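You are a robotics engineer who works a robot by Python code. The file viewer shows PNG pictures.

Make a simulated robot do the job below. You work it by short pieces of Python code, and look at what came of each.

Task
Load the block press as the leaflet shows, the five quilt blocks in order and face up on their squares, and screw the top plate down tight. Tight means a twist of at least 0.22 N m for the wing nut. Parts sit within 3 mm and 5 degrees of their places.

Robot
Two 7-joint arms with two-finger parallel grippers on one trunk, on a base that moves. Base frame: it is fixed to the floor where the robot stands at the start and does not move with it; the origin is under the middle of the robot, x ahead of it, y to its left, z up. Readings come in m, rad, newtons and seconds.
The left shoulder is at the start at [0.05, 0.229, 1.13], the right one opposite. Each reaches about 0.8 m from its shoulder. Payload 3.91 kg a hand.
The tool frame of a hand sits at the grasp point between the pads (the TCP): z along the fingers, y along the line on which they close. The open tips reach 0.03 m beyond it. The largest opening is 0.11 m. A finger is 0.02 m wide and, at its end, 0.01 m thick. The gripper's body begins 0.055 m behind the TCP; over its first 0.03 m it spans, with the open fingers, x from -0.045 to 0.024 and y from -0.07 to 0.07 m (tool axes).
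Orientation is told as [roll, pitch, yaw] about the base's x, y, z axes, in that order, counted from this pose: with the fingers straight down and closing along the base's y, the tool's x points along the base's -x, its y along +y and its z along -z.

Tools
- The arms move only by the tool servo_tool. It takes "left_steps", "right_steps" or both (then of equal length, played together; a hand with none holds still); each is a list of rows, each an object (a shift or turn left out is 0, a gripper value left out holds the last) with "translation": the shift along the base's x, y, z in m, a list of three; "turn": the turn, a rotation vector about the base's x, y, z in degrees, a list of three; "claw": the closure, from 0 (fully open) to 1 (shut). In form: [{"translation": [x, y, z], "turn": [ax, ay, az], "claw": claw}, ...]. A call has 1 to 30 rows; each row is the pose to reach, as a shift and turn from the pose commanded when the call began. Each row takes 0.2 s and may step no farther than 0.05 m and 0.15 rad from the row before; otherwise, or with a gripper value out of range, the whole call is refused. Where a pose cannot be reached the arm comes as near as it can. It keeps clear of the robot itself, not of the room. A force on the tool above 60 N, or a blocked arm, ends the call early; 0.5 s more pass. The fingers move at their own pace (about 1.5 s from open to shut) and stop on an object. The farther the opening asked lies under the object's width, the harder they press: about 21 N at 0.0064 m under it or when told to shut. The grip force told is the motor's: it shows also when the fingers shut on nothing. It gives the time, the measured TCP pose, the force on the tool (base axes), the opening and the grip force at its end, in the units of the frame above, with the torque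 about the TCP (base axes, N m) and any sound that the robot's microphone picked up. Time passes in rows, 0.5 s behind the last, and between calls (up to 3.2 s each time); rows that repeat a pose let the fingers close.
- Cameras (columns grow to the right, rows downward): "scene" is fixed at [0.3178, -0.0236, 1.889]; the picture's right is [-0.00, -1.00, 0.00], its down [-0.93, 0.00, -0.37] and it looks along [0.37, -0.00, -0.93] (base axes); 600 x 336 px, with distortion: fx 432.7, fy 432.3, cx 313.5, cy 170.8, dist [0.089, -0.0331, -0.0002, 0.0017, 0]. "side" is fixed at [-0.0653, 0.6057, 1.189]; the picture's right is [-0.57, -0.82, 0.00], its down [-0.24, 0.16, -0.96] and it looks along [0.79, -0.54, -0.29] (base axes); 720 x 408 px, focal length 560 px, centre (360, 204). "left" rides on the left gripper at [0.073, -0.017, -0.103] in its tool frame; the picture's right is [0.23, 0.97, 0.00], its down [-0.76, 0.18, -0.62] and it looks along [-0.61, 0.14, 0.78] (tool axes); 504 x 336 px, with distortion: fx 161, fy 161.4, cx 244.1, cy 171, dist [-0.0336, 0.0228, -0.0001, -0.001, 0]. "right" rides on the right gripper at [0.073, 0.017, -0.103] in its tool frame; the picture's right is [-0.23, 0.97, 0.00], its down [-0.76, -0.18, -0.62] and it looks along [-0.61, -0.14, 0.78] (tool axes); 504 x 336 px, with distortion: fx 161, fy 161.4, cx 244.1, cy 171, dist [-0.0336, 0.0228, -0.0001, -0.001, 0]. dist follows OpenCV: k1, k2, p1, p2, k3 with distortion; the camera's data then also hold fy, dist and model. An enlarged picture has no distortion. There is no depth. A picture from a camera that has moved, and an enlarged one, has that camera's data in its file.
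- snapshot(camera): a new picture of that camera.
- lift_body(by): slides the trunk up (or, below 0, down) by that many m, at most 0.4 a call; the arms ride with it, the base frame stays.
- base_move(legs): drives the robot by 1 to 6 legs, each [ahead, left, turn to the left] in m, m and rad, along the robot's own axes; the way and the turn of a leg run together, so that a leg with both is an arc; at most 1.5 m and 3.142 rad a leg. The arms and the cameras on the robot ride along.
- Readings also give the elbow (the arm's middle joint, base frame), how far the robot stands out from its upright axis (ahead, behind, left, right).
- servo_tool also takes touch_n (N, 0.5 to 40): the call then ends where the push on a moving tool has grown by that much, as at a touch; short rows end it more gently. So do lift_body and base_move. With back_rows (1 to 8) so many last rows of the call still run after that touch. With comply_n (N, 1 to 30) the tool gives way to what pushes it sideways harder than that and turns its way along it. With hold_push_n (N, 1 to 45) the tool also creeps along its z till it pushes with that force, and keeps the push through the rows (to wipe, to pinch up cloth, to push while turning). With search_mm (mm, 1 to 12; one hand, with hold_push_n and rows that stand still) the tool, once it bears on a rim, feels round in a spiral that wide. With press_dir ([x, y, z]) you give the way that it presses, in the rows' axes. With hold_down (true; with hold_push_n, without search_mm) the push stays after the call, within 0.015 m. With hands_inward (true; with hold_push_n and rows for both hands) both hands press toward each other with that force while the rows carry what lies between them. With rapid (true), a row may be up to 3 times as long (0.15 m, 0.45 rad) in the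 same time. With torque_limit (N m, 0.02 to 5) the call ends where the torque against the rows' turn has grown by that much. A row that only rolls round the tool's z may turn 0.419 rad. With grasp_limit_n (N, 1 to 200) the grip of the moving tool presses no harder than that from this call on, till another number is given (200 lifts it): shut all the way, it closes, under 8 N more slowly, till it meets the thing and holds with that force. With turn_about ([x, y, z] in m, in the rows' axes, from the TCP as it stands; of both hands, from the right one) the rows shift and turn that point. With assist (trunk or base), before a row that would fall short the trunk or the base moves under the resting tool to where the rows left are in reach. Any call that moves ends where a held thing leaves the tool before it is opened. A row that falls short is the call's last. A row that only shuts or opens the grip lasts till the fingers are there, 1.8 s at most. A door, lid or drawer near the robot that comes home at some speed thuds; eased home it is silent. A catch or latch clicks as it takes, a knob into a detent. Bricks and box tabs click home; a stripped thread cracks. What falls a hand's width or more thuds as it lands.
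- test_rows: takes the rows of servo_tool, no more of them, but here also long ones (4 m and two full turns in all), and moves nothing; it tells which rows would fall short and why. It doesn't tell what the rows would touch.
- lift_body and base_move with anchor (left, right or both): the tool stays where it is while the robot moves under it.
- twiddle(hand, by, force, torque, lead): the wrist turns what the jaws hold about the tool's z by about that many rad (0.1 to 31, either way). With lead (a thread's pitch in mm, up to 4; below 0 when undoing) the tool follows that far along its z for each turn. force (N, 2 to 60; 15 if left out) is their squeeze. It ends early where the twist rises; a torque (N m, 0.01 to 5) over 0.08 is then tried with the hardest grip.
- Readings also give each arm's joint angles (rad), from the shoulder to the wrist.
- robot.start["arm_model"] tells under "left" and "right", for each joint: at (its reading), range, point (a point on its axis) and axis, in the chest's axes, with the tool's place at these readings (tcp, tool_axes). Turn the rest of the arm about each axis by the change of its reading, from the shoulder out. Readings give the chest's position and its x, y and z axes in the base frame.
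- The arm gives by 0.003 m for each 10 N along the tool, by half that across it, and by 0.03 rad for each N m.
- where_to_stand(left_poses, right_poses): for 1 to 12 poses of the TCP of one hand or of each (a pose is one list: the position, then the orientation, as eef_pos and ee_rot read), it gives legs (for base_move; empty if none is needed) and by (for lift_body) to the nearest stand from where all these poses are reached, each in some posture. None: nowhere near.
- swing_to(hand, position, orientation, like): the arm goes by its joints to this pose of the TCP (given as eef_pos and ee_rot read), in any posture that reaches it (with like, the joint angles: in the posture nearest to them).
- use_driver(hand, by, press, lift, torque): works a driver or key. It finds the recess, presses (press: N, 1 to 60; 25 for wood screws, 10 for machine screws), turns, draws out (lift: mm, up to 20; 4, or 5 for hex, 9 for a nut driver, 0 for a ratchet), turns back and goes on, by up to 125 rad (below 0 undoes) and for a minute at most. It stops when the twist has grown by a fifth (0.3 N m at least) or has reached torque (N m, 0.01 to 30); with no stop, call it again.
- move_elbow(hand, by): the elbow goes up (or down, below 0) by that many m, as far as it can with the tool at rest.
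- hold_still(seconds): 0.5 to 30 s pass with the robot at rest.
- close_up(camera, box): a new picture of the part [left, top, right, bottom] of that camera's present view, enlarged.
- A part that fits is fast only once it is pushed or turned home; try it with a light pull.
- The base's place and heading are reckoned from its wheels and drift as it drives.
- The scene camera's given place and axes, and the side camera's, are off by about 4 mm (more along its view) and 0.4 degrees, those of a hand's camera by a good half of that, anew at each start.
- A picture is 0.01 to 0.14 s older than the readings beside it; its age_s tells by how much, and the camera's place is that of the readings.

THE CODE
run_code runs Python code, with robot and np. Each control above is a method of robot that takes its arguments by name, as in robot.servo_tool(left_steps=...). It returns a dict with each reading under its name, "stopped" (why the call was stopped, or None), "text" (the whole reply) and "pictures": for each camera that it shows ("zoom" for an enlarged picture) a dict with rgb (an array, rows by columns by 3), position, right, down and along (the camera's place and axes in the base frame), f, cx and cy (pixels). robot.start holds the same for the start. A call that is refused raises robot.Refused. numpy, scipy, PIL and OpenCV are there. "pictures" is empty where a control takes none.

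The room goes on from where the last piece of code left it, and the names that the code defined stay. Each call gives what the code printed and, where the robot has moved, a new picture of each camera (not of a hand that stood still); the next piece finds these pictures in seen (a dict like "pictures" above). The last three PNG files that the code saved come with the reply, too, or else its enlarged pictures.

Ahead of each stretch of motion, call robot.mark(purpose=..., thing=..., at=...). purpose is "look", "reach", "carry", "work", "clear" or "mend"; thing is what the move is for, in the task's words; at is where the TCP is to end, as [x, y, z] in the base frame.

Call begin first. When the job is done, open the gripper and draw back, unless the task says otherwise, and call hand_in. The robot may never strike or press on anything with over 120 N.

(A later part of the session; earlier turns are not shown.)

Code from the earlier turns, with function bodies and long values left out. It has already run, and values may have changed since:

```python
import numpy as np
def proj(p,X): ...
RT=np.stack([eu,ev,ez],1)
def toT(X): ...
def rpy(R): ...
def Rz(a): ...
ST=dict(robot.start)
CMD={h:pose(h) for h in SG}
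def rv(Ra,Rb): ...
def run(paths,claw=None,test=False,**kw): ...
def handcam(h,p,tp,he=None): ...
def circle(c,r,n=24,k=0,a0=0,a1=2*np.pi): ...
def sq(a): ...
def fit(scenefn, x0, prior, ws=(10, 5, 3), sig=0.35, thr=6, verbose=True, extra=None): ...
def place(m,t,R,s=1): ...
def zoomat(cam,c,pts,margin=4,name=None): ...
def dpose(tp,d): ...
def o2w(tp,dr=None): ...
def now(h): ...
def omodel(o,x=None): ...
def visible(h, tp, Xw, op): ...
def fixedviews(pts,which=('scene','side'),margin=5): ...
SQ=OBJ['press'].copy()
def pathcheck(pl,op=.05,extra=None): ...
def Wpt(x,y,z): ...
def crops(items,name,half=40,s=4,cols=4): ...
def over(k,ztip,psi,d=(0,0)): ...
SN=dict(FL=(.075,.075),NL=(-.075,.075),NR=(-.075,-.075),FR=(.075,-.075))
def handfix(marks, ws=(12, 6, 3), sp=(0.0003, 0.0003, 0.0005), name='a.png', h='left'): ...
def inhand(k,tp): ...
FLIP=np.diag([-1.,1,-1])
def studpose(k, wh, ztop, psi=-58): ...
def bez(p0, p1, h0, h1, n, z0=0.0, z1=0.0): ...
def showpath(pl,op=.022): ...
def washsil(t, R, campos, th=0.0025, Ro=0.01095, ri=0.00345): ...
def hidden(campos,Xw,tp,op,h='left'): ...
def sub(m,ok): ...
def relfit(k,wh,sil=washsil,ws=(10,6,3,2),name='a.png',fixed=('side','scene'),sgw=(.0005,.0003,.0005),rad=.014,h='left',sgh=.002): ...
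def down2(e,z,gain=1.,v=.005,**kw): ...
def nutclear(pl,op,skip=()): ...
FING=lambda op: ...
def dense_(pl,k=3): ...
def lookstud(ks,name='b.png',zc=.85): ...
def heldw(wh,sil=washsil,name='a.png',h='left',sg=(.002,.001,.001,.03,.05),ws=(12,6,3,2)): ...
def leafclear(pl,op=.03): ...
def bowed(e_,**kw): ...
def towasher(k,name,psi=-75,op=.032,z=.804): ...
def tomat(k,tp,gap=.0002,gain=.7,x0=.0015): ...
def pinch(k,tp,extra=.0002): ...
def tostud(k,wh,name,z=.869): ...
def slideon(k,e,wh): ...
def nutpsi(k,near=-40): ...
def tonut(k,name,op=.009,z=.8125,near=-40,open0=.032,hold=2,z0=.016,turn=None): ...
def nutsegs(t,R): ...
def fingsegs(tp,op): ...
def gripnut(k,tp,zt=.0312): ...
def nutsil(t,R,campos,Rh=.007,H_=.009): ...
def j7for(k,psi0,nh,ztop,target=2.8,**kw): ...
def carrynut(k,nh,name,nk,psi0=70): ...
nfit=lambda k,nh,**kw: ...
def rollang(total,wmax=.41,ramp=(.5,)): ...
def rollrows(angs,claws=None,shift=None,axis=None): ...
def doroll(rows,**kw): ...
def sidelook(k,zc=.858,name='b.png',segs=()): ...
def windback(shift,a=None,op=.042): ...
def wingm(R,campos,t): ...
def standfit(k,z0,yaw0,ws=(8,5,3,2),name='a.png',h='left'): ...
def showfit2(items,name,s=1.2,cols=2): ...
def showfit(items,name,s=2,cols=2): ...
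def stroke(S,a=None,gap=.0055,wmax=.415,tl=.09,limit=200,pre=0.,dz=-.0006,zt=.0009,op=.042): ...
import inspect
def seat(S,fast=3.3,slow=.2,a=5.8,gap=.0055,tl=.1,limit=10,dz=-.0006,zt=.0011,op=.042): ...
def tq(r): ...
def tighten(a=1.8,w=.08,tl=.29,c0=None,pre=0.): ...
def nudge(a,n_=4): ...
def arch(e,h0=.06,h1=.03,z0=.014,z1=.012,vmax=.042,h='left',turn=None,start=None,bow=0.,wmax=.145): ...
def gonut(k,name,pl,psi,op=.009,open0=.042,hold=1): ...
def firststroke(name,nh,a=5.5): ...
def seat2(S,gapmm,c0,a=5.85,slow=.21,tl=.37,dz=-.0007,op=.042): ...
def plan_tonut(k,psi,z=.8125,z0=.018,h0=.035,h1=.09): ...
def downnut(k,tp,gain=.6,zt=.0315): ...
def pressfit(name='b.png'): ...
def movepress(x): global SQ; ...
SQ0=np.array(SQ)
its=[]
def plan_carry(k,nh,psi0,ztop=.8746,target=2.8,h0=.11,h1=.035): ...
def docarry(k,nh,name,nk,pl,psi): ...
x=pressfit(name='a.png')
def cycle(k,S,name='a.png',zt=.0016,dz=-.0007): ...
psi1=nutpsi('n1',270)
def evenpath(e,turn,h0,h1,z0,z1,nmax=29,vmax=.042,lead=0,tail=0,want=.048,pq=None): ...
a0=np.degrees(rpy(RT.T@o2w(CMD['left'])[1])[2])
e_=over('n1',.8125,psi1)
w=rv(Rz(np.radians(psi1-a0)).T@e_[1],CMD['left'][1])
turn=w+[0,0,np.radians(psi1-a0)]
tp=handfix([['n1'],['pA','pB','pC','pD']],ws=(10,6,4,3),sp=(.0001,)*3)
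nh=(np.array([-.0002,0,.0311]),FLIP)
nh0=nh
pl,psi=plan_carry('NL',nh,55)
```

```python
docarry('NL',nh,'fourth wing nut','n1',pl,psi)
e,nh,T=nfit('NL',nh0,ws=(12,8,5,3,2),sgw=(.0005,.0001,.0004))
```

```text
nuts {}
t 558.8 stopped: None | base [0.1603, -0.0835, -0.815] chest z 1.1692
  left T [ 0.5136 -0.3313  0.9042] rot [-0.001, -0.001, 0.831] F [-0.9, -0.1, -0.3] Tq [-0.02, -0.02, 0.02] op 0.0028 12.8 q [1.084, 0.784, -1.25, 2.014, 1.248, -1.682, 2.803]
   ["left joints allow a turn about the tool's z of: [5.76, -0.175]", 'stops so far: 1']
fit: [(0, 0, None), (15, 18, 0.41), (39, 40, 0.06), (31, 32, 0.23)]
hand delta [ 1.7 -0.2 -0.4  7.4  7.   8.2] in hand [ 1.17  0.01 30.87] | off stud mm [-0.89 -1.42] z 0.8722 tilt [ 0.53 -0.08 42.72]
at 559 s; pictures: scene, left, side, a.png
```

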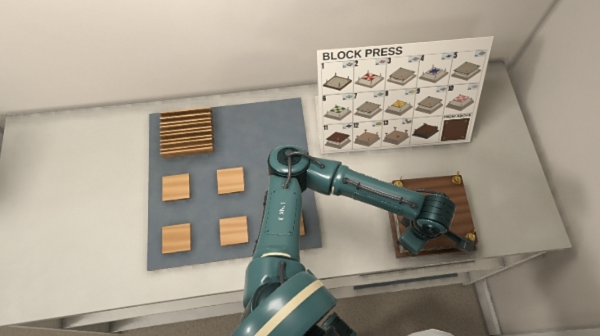

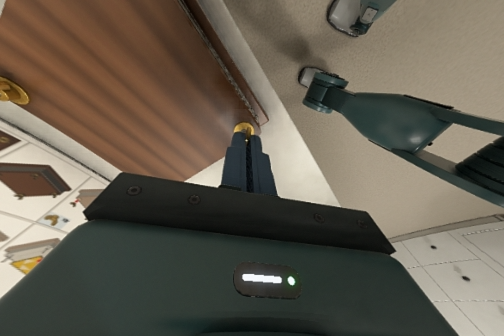

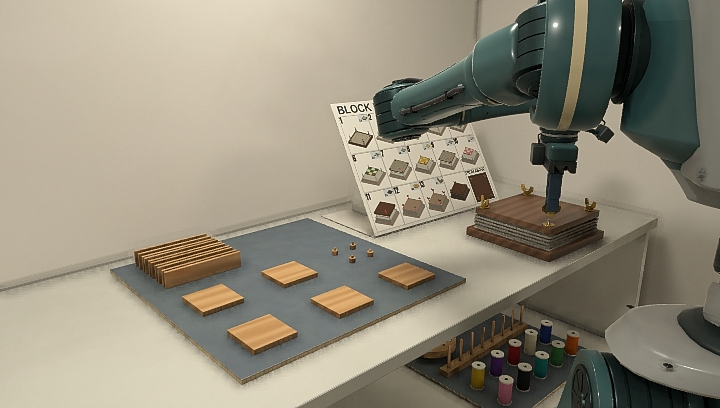

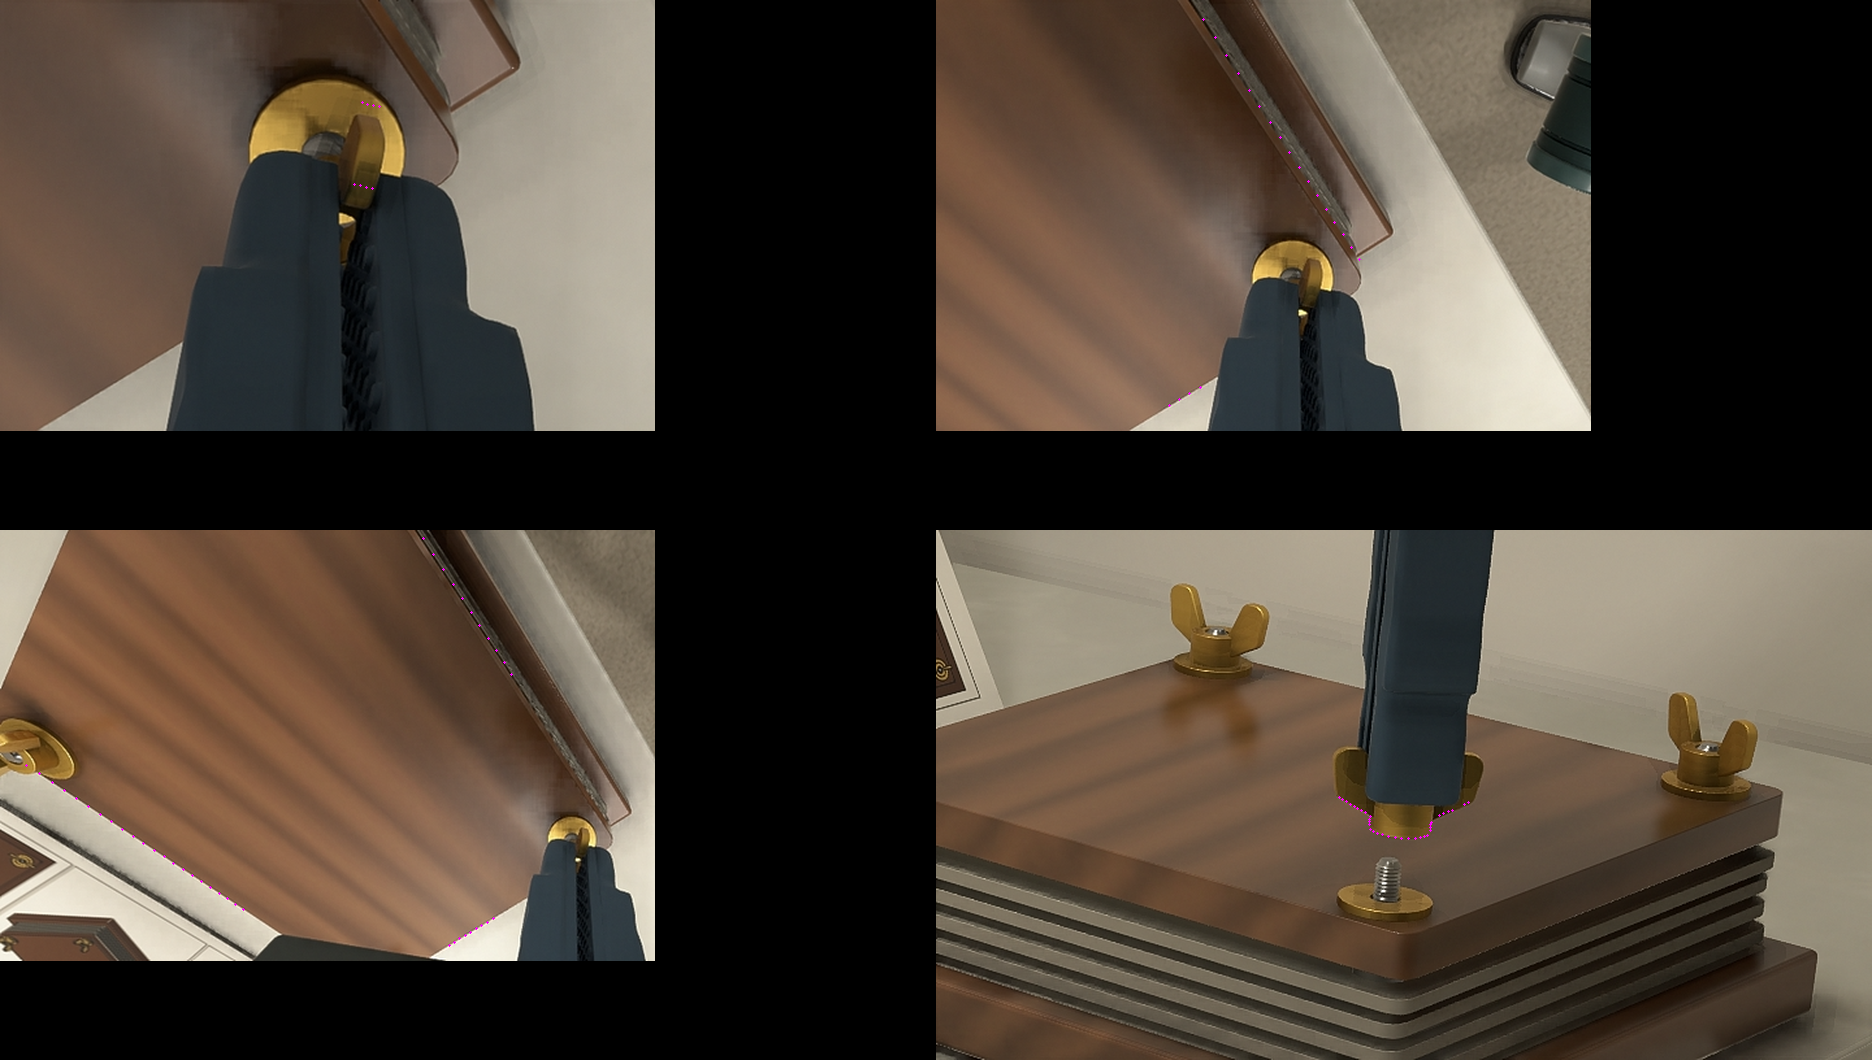

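```python
def relfit2(k,wh,ws=(8,5,3,2),name='a.png',sgw=(.0004,.0001,.0003),woff=(0,.00025),h='left',sgh=.0015,drop=lambda P:P[:,0]<-.084):
    p,tp=now(h);tp=o2w(tp);op=ST[h+'_opening'];cam=handcam(h,p,tp);ob=lambda tp,x:(tp[0]+tp[1]@(wh[0]+x),tp[1]@wh[1])
    t,R=ob(tp,np.zeros(3));V_=[]
    m=nutsil(t,R,cam['position']);m=sub(m,hidden(cam['position'],place(m,t,R)[0],tp,op));z=zoomat(h,cam,[t+[x,y,0] for x,y in sq(.018)],3);V_.append(('held',z,m))
    wm=place(circle([0,0,0],.011,48),Wpt(SN[k][0]+woff[0],SN[k][1]+woff[1],.8462),np.eye(3));ok=hidden(cam['position'],wm[0],tp,op+.001)
    rel=(wm[0]-Wpt(*SN[k],.8462))@tp[1];ok&=(rel[:,0]>-.002)&~((rel[:,1]>-.0005)&(rel[:,1]<.009)&(t[2]<.869));V_.append(('plate',z,sub(wm,ok)))
    PMo=omodel('plate');uv=proj(cam,PMo[0]);ok=visible(h,tp,PMo[0],op)&(uv[:,0]>4)&(uv[:,0]<500)&(uv[:,1]>4)&(uv[:,1]<215)&((PMo[0]-cam['position'])@cam['along']>.03)
    ok&=~drop((PMo[0]-Wpt(0,0,0))@Rz(SQ[3]))&(np.linalg.norm(uv-proj(cam,t),axis=1)>20)
    V_.append(('plate',zoomat(h,cam,PMo[0][ok],6),sub(PMo,ok)))
    for (p_,c_) in fixedviews([t],('side',)):
        m=nutsil(t,R,c_['position']);ok=hidden(c_['position'],place(m,t,R)[0],tp,op);V_.append((c_,p_,sub(m,ok)))
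    def sc_(x):
        T=dpose(tp,x[:6]);o_=ob(T,x[6:9]);out=[]
        for kind,z,m in V_:
            if isinstance(kind,dict): out.append((z,kind,*place(m,*o_)))
            else: out.append((z,handcam(h,z,T),*(place(m,*o_) if kind=='held' else m)))
        return out
    sg=np.r_[[sgh]*3,[.004]*3,sgw];x,sd=fit(sc_,np.zeros(9),lambda x:x/sg,ws=ws,sig=.5,thr=3)
    T=dpose(tp,x[:6]);o_=ob(T,x[6:9]);e=Rz(SQ[3]).T@(o_[0]-Wpt(*SN[k],0))
    print('hand delta',(x[:6]*1000).round(1),'in hand',((wh[0]+x[6:9])*1000).round(2),'| off stud mm',(e[:2]*1000).round(2),'z',round(e[2],4))
    if name: showfit(sc_(x),name,1.3,2)
    return e,(wh[0]+x[6:9],wh[1]),T
e,nh,T=relfit2('NL',nh0,ws=(12,8,5,3,2))
```

```text
fit: [(4, 4, 0.54), (21, 24, 0.27), (34, 34, 0.06), (26, 30, 0.33)]
hand delta [-0.6 -0.4  0.5  2.6  3.5  4.9] in hand [-0.5  -0.05 31.38] | off stud mm [-1.79 -0.48] z 0.8725
at 559 s; pictures: a.png
```

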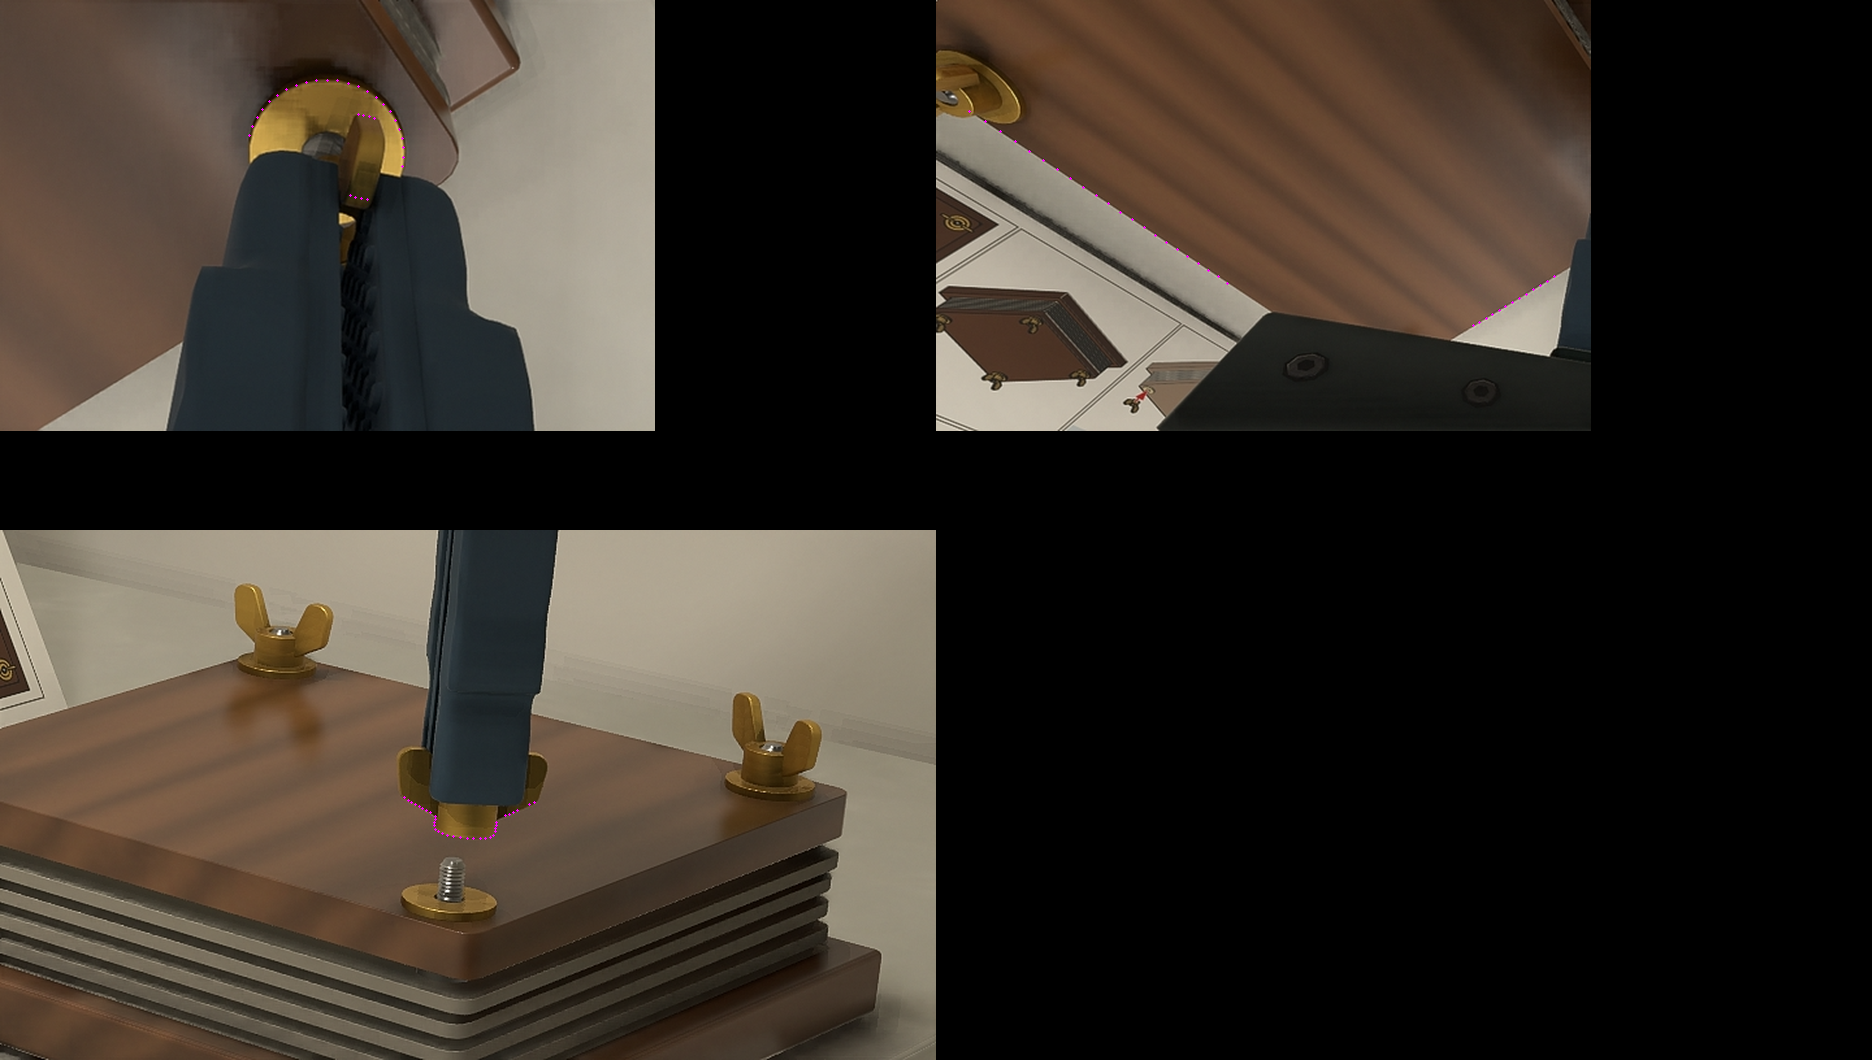

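```python
nh0=(np.array([-.0004,0,.0313]),FLIP)
r=down2(e,.8668,gain=.6,v=.002)
e,nh,T=relfit2('NL',nh0,sgw=(.0003,.0001,.0002))
sidelook('NL',segs=[[Wpt(*SN['NL'],.846),Wpt(*SN['NL'],.872)]])
```

```text
t 559.8 stopped: None | base [0.1603, -0.0835, -0.815] chest z 1.1692
  left T [ 0.5153 -0.3304  0.898 ] rot [-0.003, -0.001, 0.83] F [0.0, -0.9, -0.9] Tq [-0.01, 0.02, -0.03] op 0.0028 12.9 q [1.075, 0.791, -1.253, 2.012, 1.239, -1.672, 2.793]
   ["left joints allow a turn about the tool's z of: [5.76, -0.175]", 'stops so far: 1']
fit: [(4, 4, 0.36), (16, 18, 0.3), (32, 32, 0.06), (29, 32, 0.35)]
hand delta [-0.1 -0.1  1.3  2.   4.3  4.6] in hand [-0.5  -0.05 31.45] | off stud mm [0.54 1.53] z 0.8687
at 560 s; pictures: scene, left, side, a.png, b.png
```

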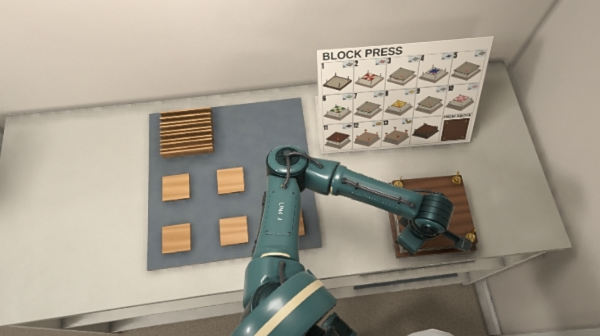

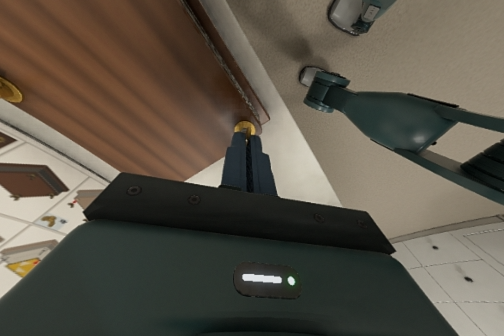

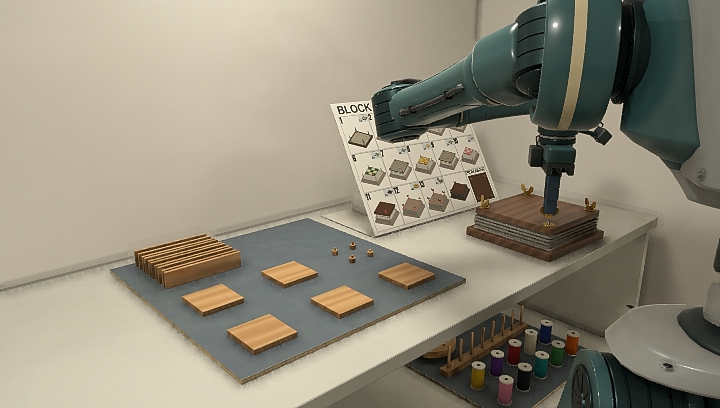

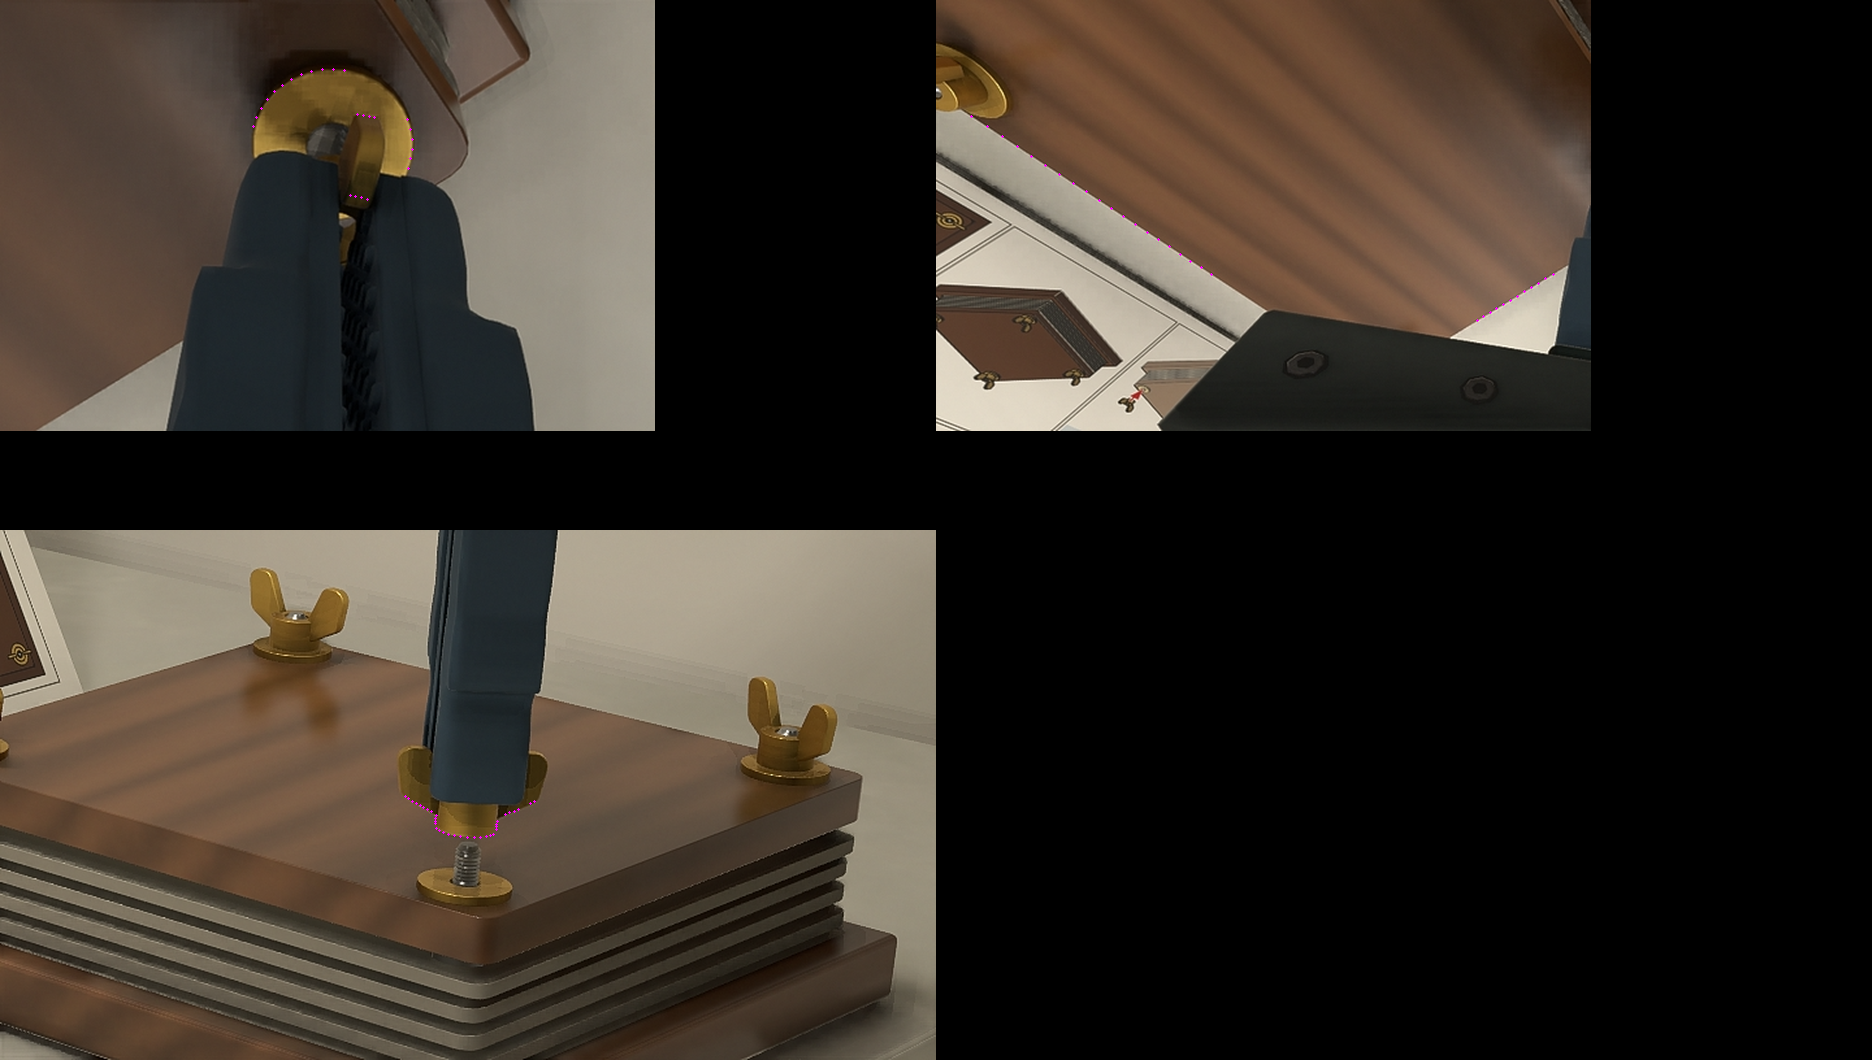

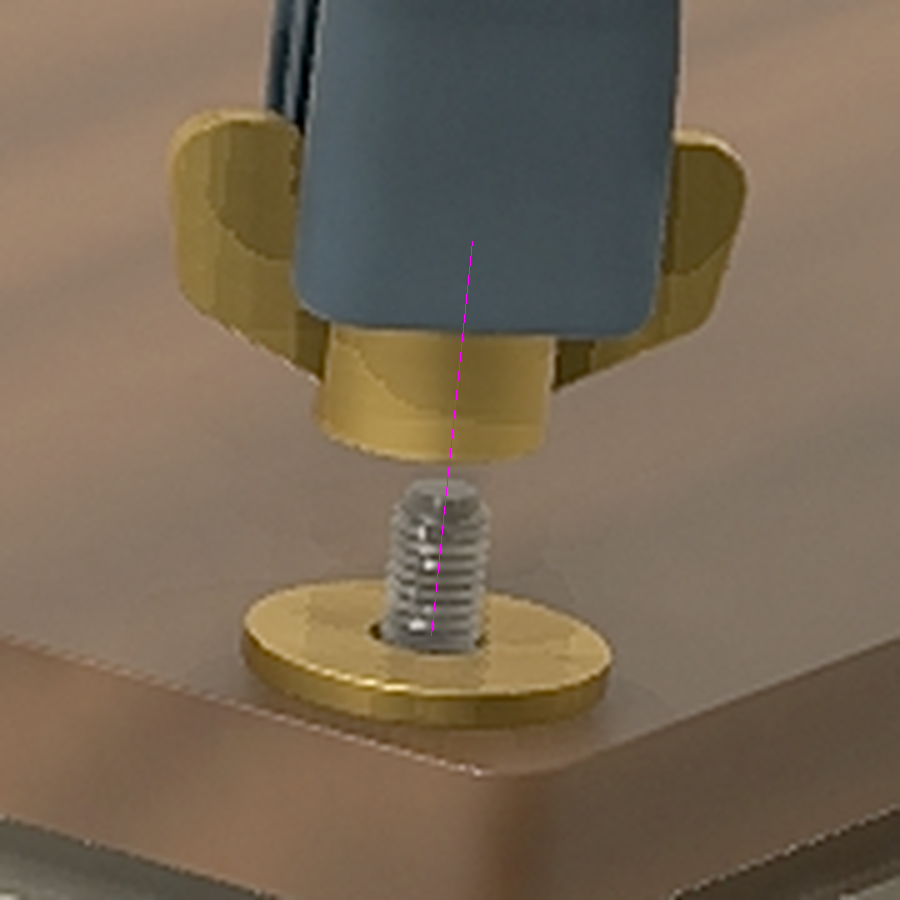

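```python
r=down2(e,.8664,gain=.4,v=.0011,touch_n=3)
e,nh,T=relfit2('NL',nh0,sgw=(.0003,.0001,.0002),name=None)
sidelook('NL',segs=[[Wpt(*SN['NL'],.846),Wpt(*SN['NL'],.872)]])
```

```text
t 560.6 stopped: None | base [0.1603, -0.0835, -0.815] chest z 1.1692
  left T [ 0.5146 -0.3314  0.8993] rot [-0.003, -0.001, 0.83] F [0.7, 0.3, -0.1] Tq [0.0, 0.01, -0.01] op 0.0028 12.6 q [1.075, 0.784, -1.253, 2.009, 1.237, -1.672, 2.796]
   ["left joints allow a turn about the tool's z of: [5.76, -0.175]", 'stops so far: 1']
fit: [(4, 4, 0.33), (14, 15, 0.31), (30, 30, 0.07), (24, 28, 0.37)]
hand delta [0.3 0.4 0.4 1.8 4.7 6.3] in hand [-0.48 -0.05 31.43] | off stud mm [-0.57 -0.09] z 0.8678
at 561 s; pictures: scene, side, b.png
```

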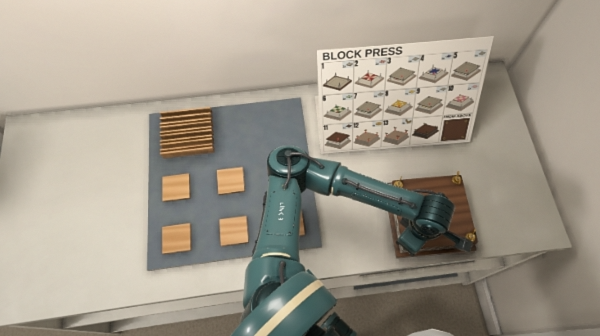

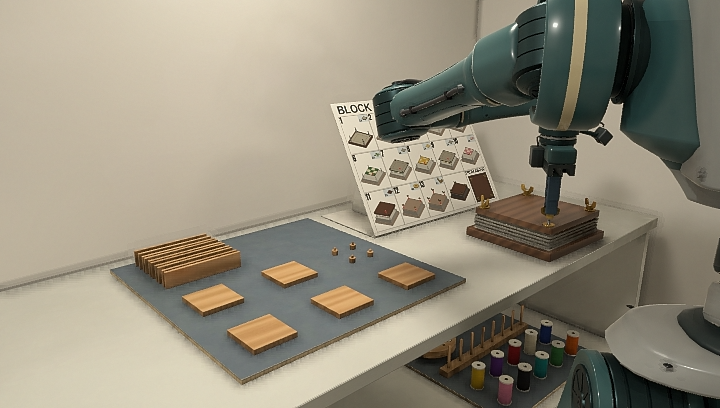

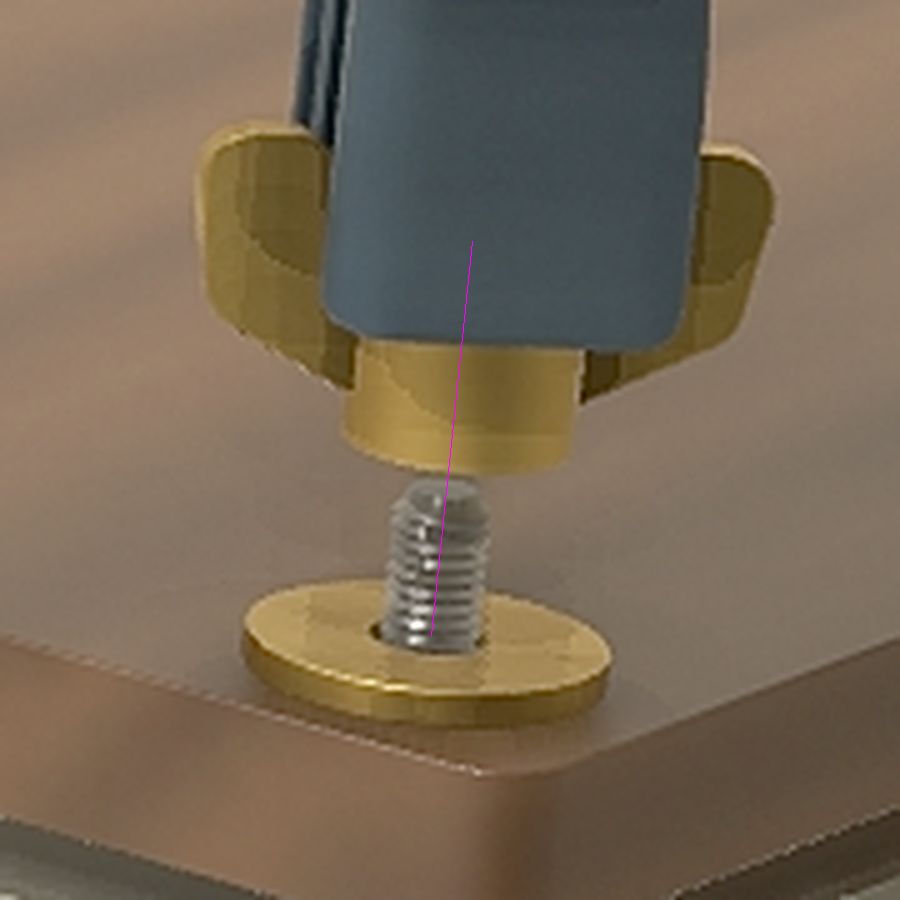

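```python
r=down2(e,.8626,gain=.25,v=.0011,touch_n=3)
e,nh,T=relfit2('NL',nh0,sgw=(.0003,.0001,.0002),name=None)
sidelook('NL',segs=[[Wpt(*SN['NL'],.846),Wpt(*SN['NL'],.872)]])
```

```text
t 562.0 stopped: stopped in row 4 (left hand): the force on the tool changed by as much as was asked; the commanded pose now lies on the row's line, as far along as the tool got | base [0.1603, -0.0835, -0.815] chest z 1.1691
  left T [ 0.5138 -0.3313  0.8962] rot [-0.003, -0.001, 0.83] F [0.0, 0.7, -0.2] Tq [0.01, 0.01, 0.0] op 0.0028 12.6 q [1.068, 0.787, -1.257, 2.009, 1.23, -1.667, 2.794]
   ["left joints allow a turn about the tool's z of: [5.76, -0.175]", 'stops so far: 1', "stopped in row 4 (left hand): the force on the tool changed by as much as was asked; the commanded pose now lies on the row's line, as far along as the tool got"]
fit: [(4, 4, 0.41), (14, 14, 0.29), (30, 30, 0.09), (28, 31, 0.34)]
hand delta [-0.5  0.1  0.5  2.6  4.4  5.9] in hand [-0.49 -0.05 31.41] | off stud mm [-0.72  0.93] z 0.8646
at 562 s; pictures: scene, left, side, b.png
```

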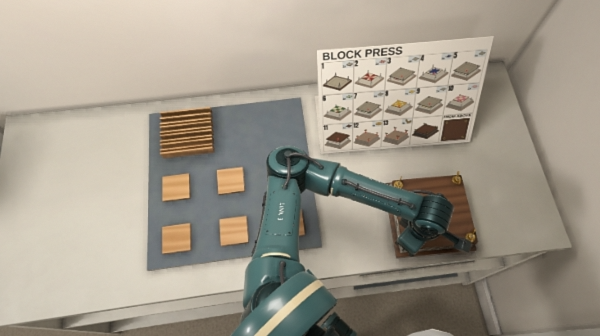

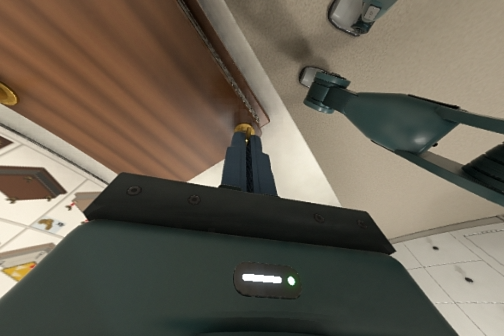

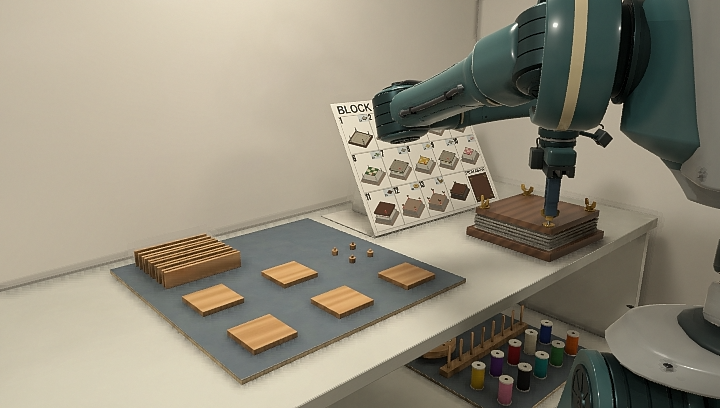

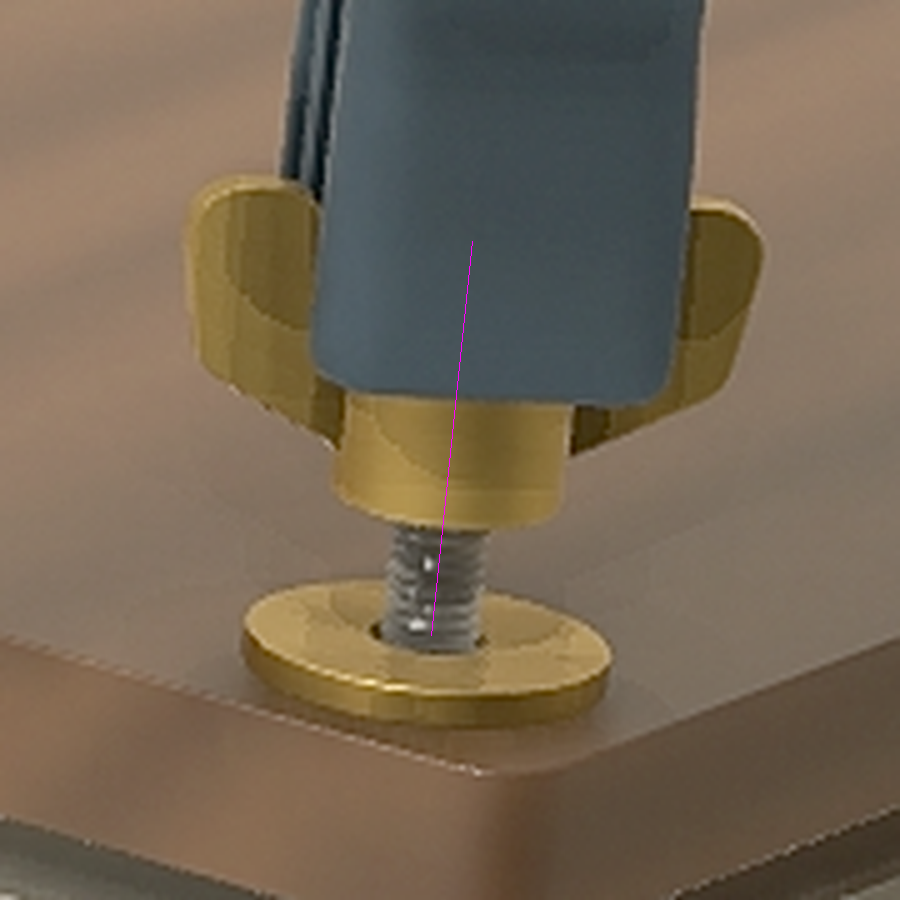

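```python
r=down2(e,.8620,gain=.55,v=.0007,touch_n=4)
e,nh,T=relfit2('NL',nh0,sgw=(.0003,.0001,.0002),name=None)
sidelook('NL',segs=[[Wpt(*SN['NL'],.846),Wpt(*SN['NL'],.872)]])
```

```text
t 562.9 stopped: None | base [0.1603, -0.0835, -0.815] chest z 1.1692
  left T [ 0.5161 -0.3314  0.8938] rot [-0.003, -0.001, 0.83] F [-0.1, -0.7, -0.5] Tq [-0.01, -0.03, 0.03] op 0.0028 12.5 q [1.066, 0.785, -1.258, 2.0, 1.227, -1.662, 2.787]
   ["left joints allow a turn about the tool's z of: [5.76, -0.175]", 'stops so far: 1']
fit: [(4, 4, 0.36), (13, 13, 0.29), (26, 26, 0.05), (25, 28, 0.39)]
hand delta [-0.1  0.   0.9  2.2  3.9  5.4] in hand [-0.47 -0.05 31.36] | off stud mm [ 0.44 -0.26] z 0.8629
at 563 s; pictures: scene, side, b.png
```

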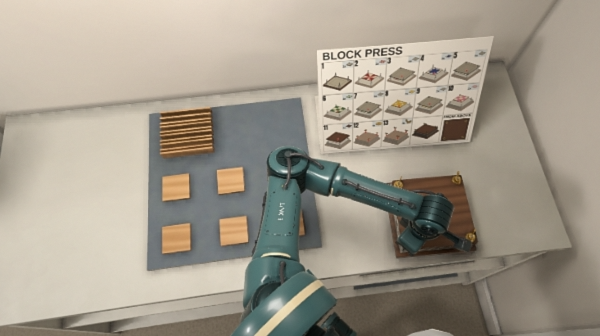

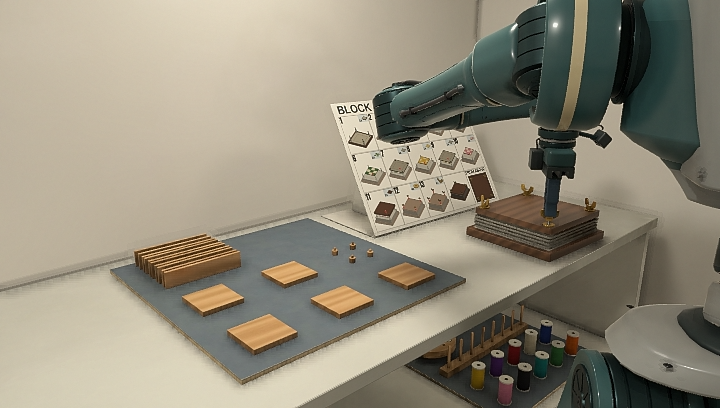

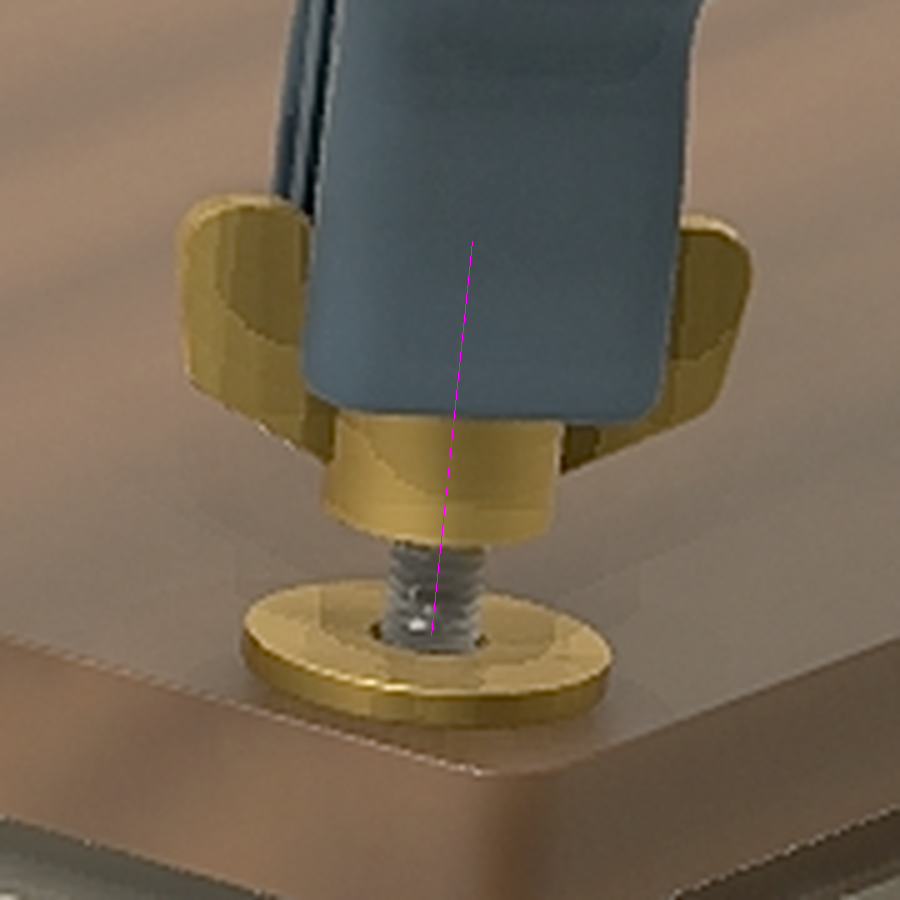

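```python
r=firststroke('fourth wing nut',nh,5.55);tq(r)
yawN=rpy(o2w(CMD['left'])[1])[2]
sidelook('NL',segs=[[Wpt(*SN['NL'],.846),Wpt(*SN['NL'],.872)]])
```

```text
t 567.1 stopped: None | base [0.1603, -0.0835, -0.815] chest z 1.1691
  left T [ 0.5168 -0.3305  0.8894] rot [-0.001, -0.002, 1.563] F [0.3, -0.7, 2.3] Tq [0.0, 0.02, 0.03] op 0.0028 12.6 q [1.314, 0.81, -1.567, 1.995, 1.333, -1.482, -2.709]
   ["left joints allow a turn about the tool's z of: [0.175, -5.934]", 'stops so far: 1']
   Tz 0.03 F [0.3, -0.7, 2.3] op 0.0028 grip 12.6 | []
at 567 s; pictures: scene, left, side, b.png
```

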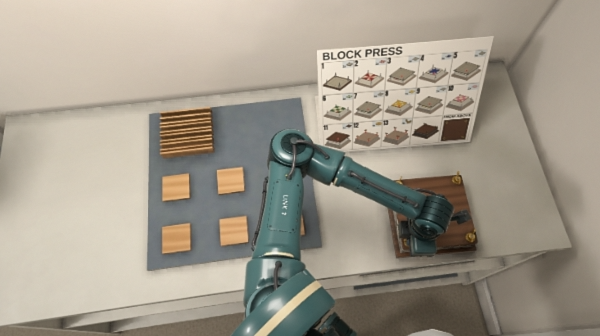

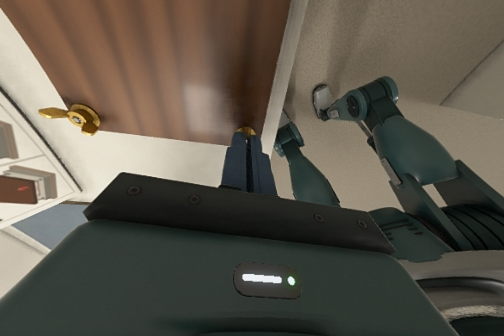

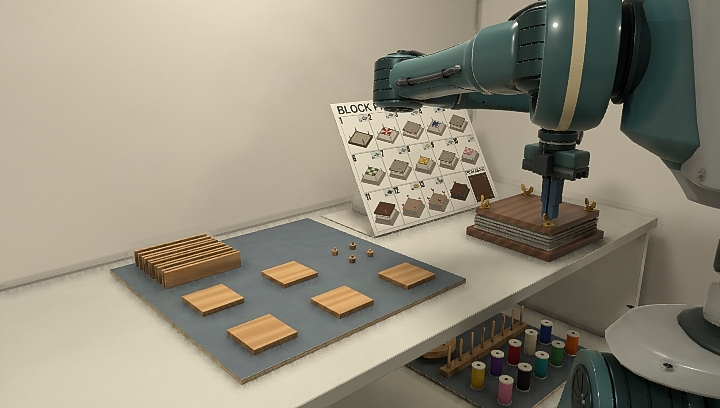

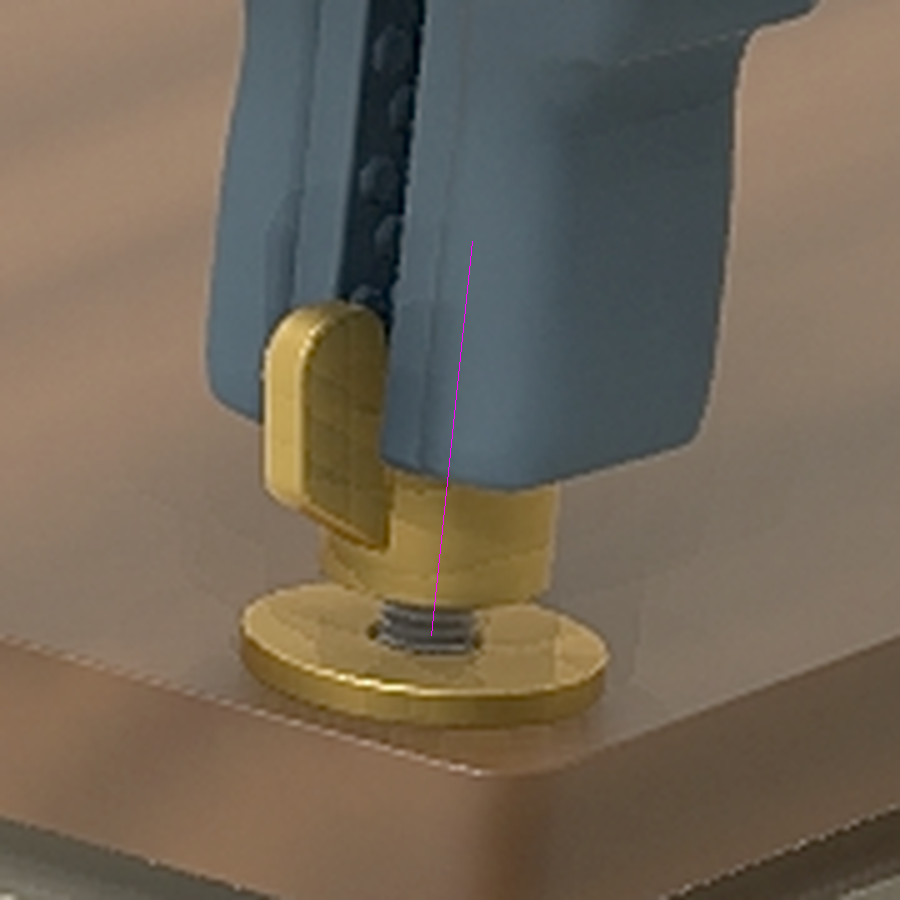

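```python
src=inspect.getsource(standfit).replace("    if ok.sum()>4: V_.append(('plate'","    ok&=~((k=='NL')&(((PMo[0]-Wpt(0,0,0))@Rz(SQ[3]))[:,0]<-.084))\n    if ok.sum()>4: V_.append(('plate'")
exec(src)
r=windback([0,0,.0017],a=5.7)
S=standfit('NL',.8591,yawN,ws=(6,4,3,2));print('tips by reading',round((r['left_eef_pos'][2]-.03-S['z'])*1000,2))
```

```text
t 570.7 stopped: None | base [0.1603, -0.0835, -0.815] chest z 1.1709
  left T [ 0.5159 -0.333   0.8904] rot [-0.001, -0.002, 0.987] F [0.5, 0.7, -0.4] Tq [-0.04, 0.03, -0.01] op 0.0417 0.0 q [0.902, 0.731, -1.07, 1.99, 1.131, -1.775, 2.894]
   ["left joints allow a turn about the tool's z of: [5.934, -0.175]", 'stops so far: 1']
fit: [(27, 40, 0.61), (22, 22, 0.03), (22, 22, 0.37)]
nut top 0.85896 gap 3.76 xy [0.28 0.13] | tips-nut mm [ 0.15 -1.27  0.84] wings vs jaws deg 33.4
tips by reading 1.44
at 571 s; pictures: scene, left, side, a.png
```

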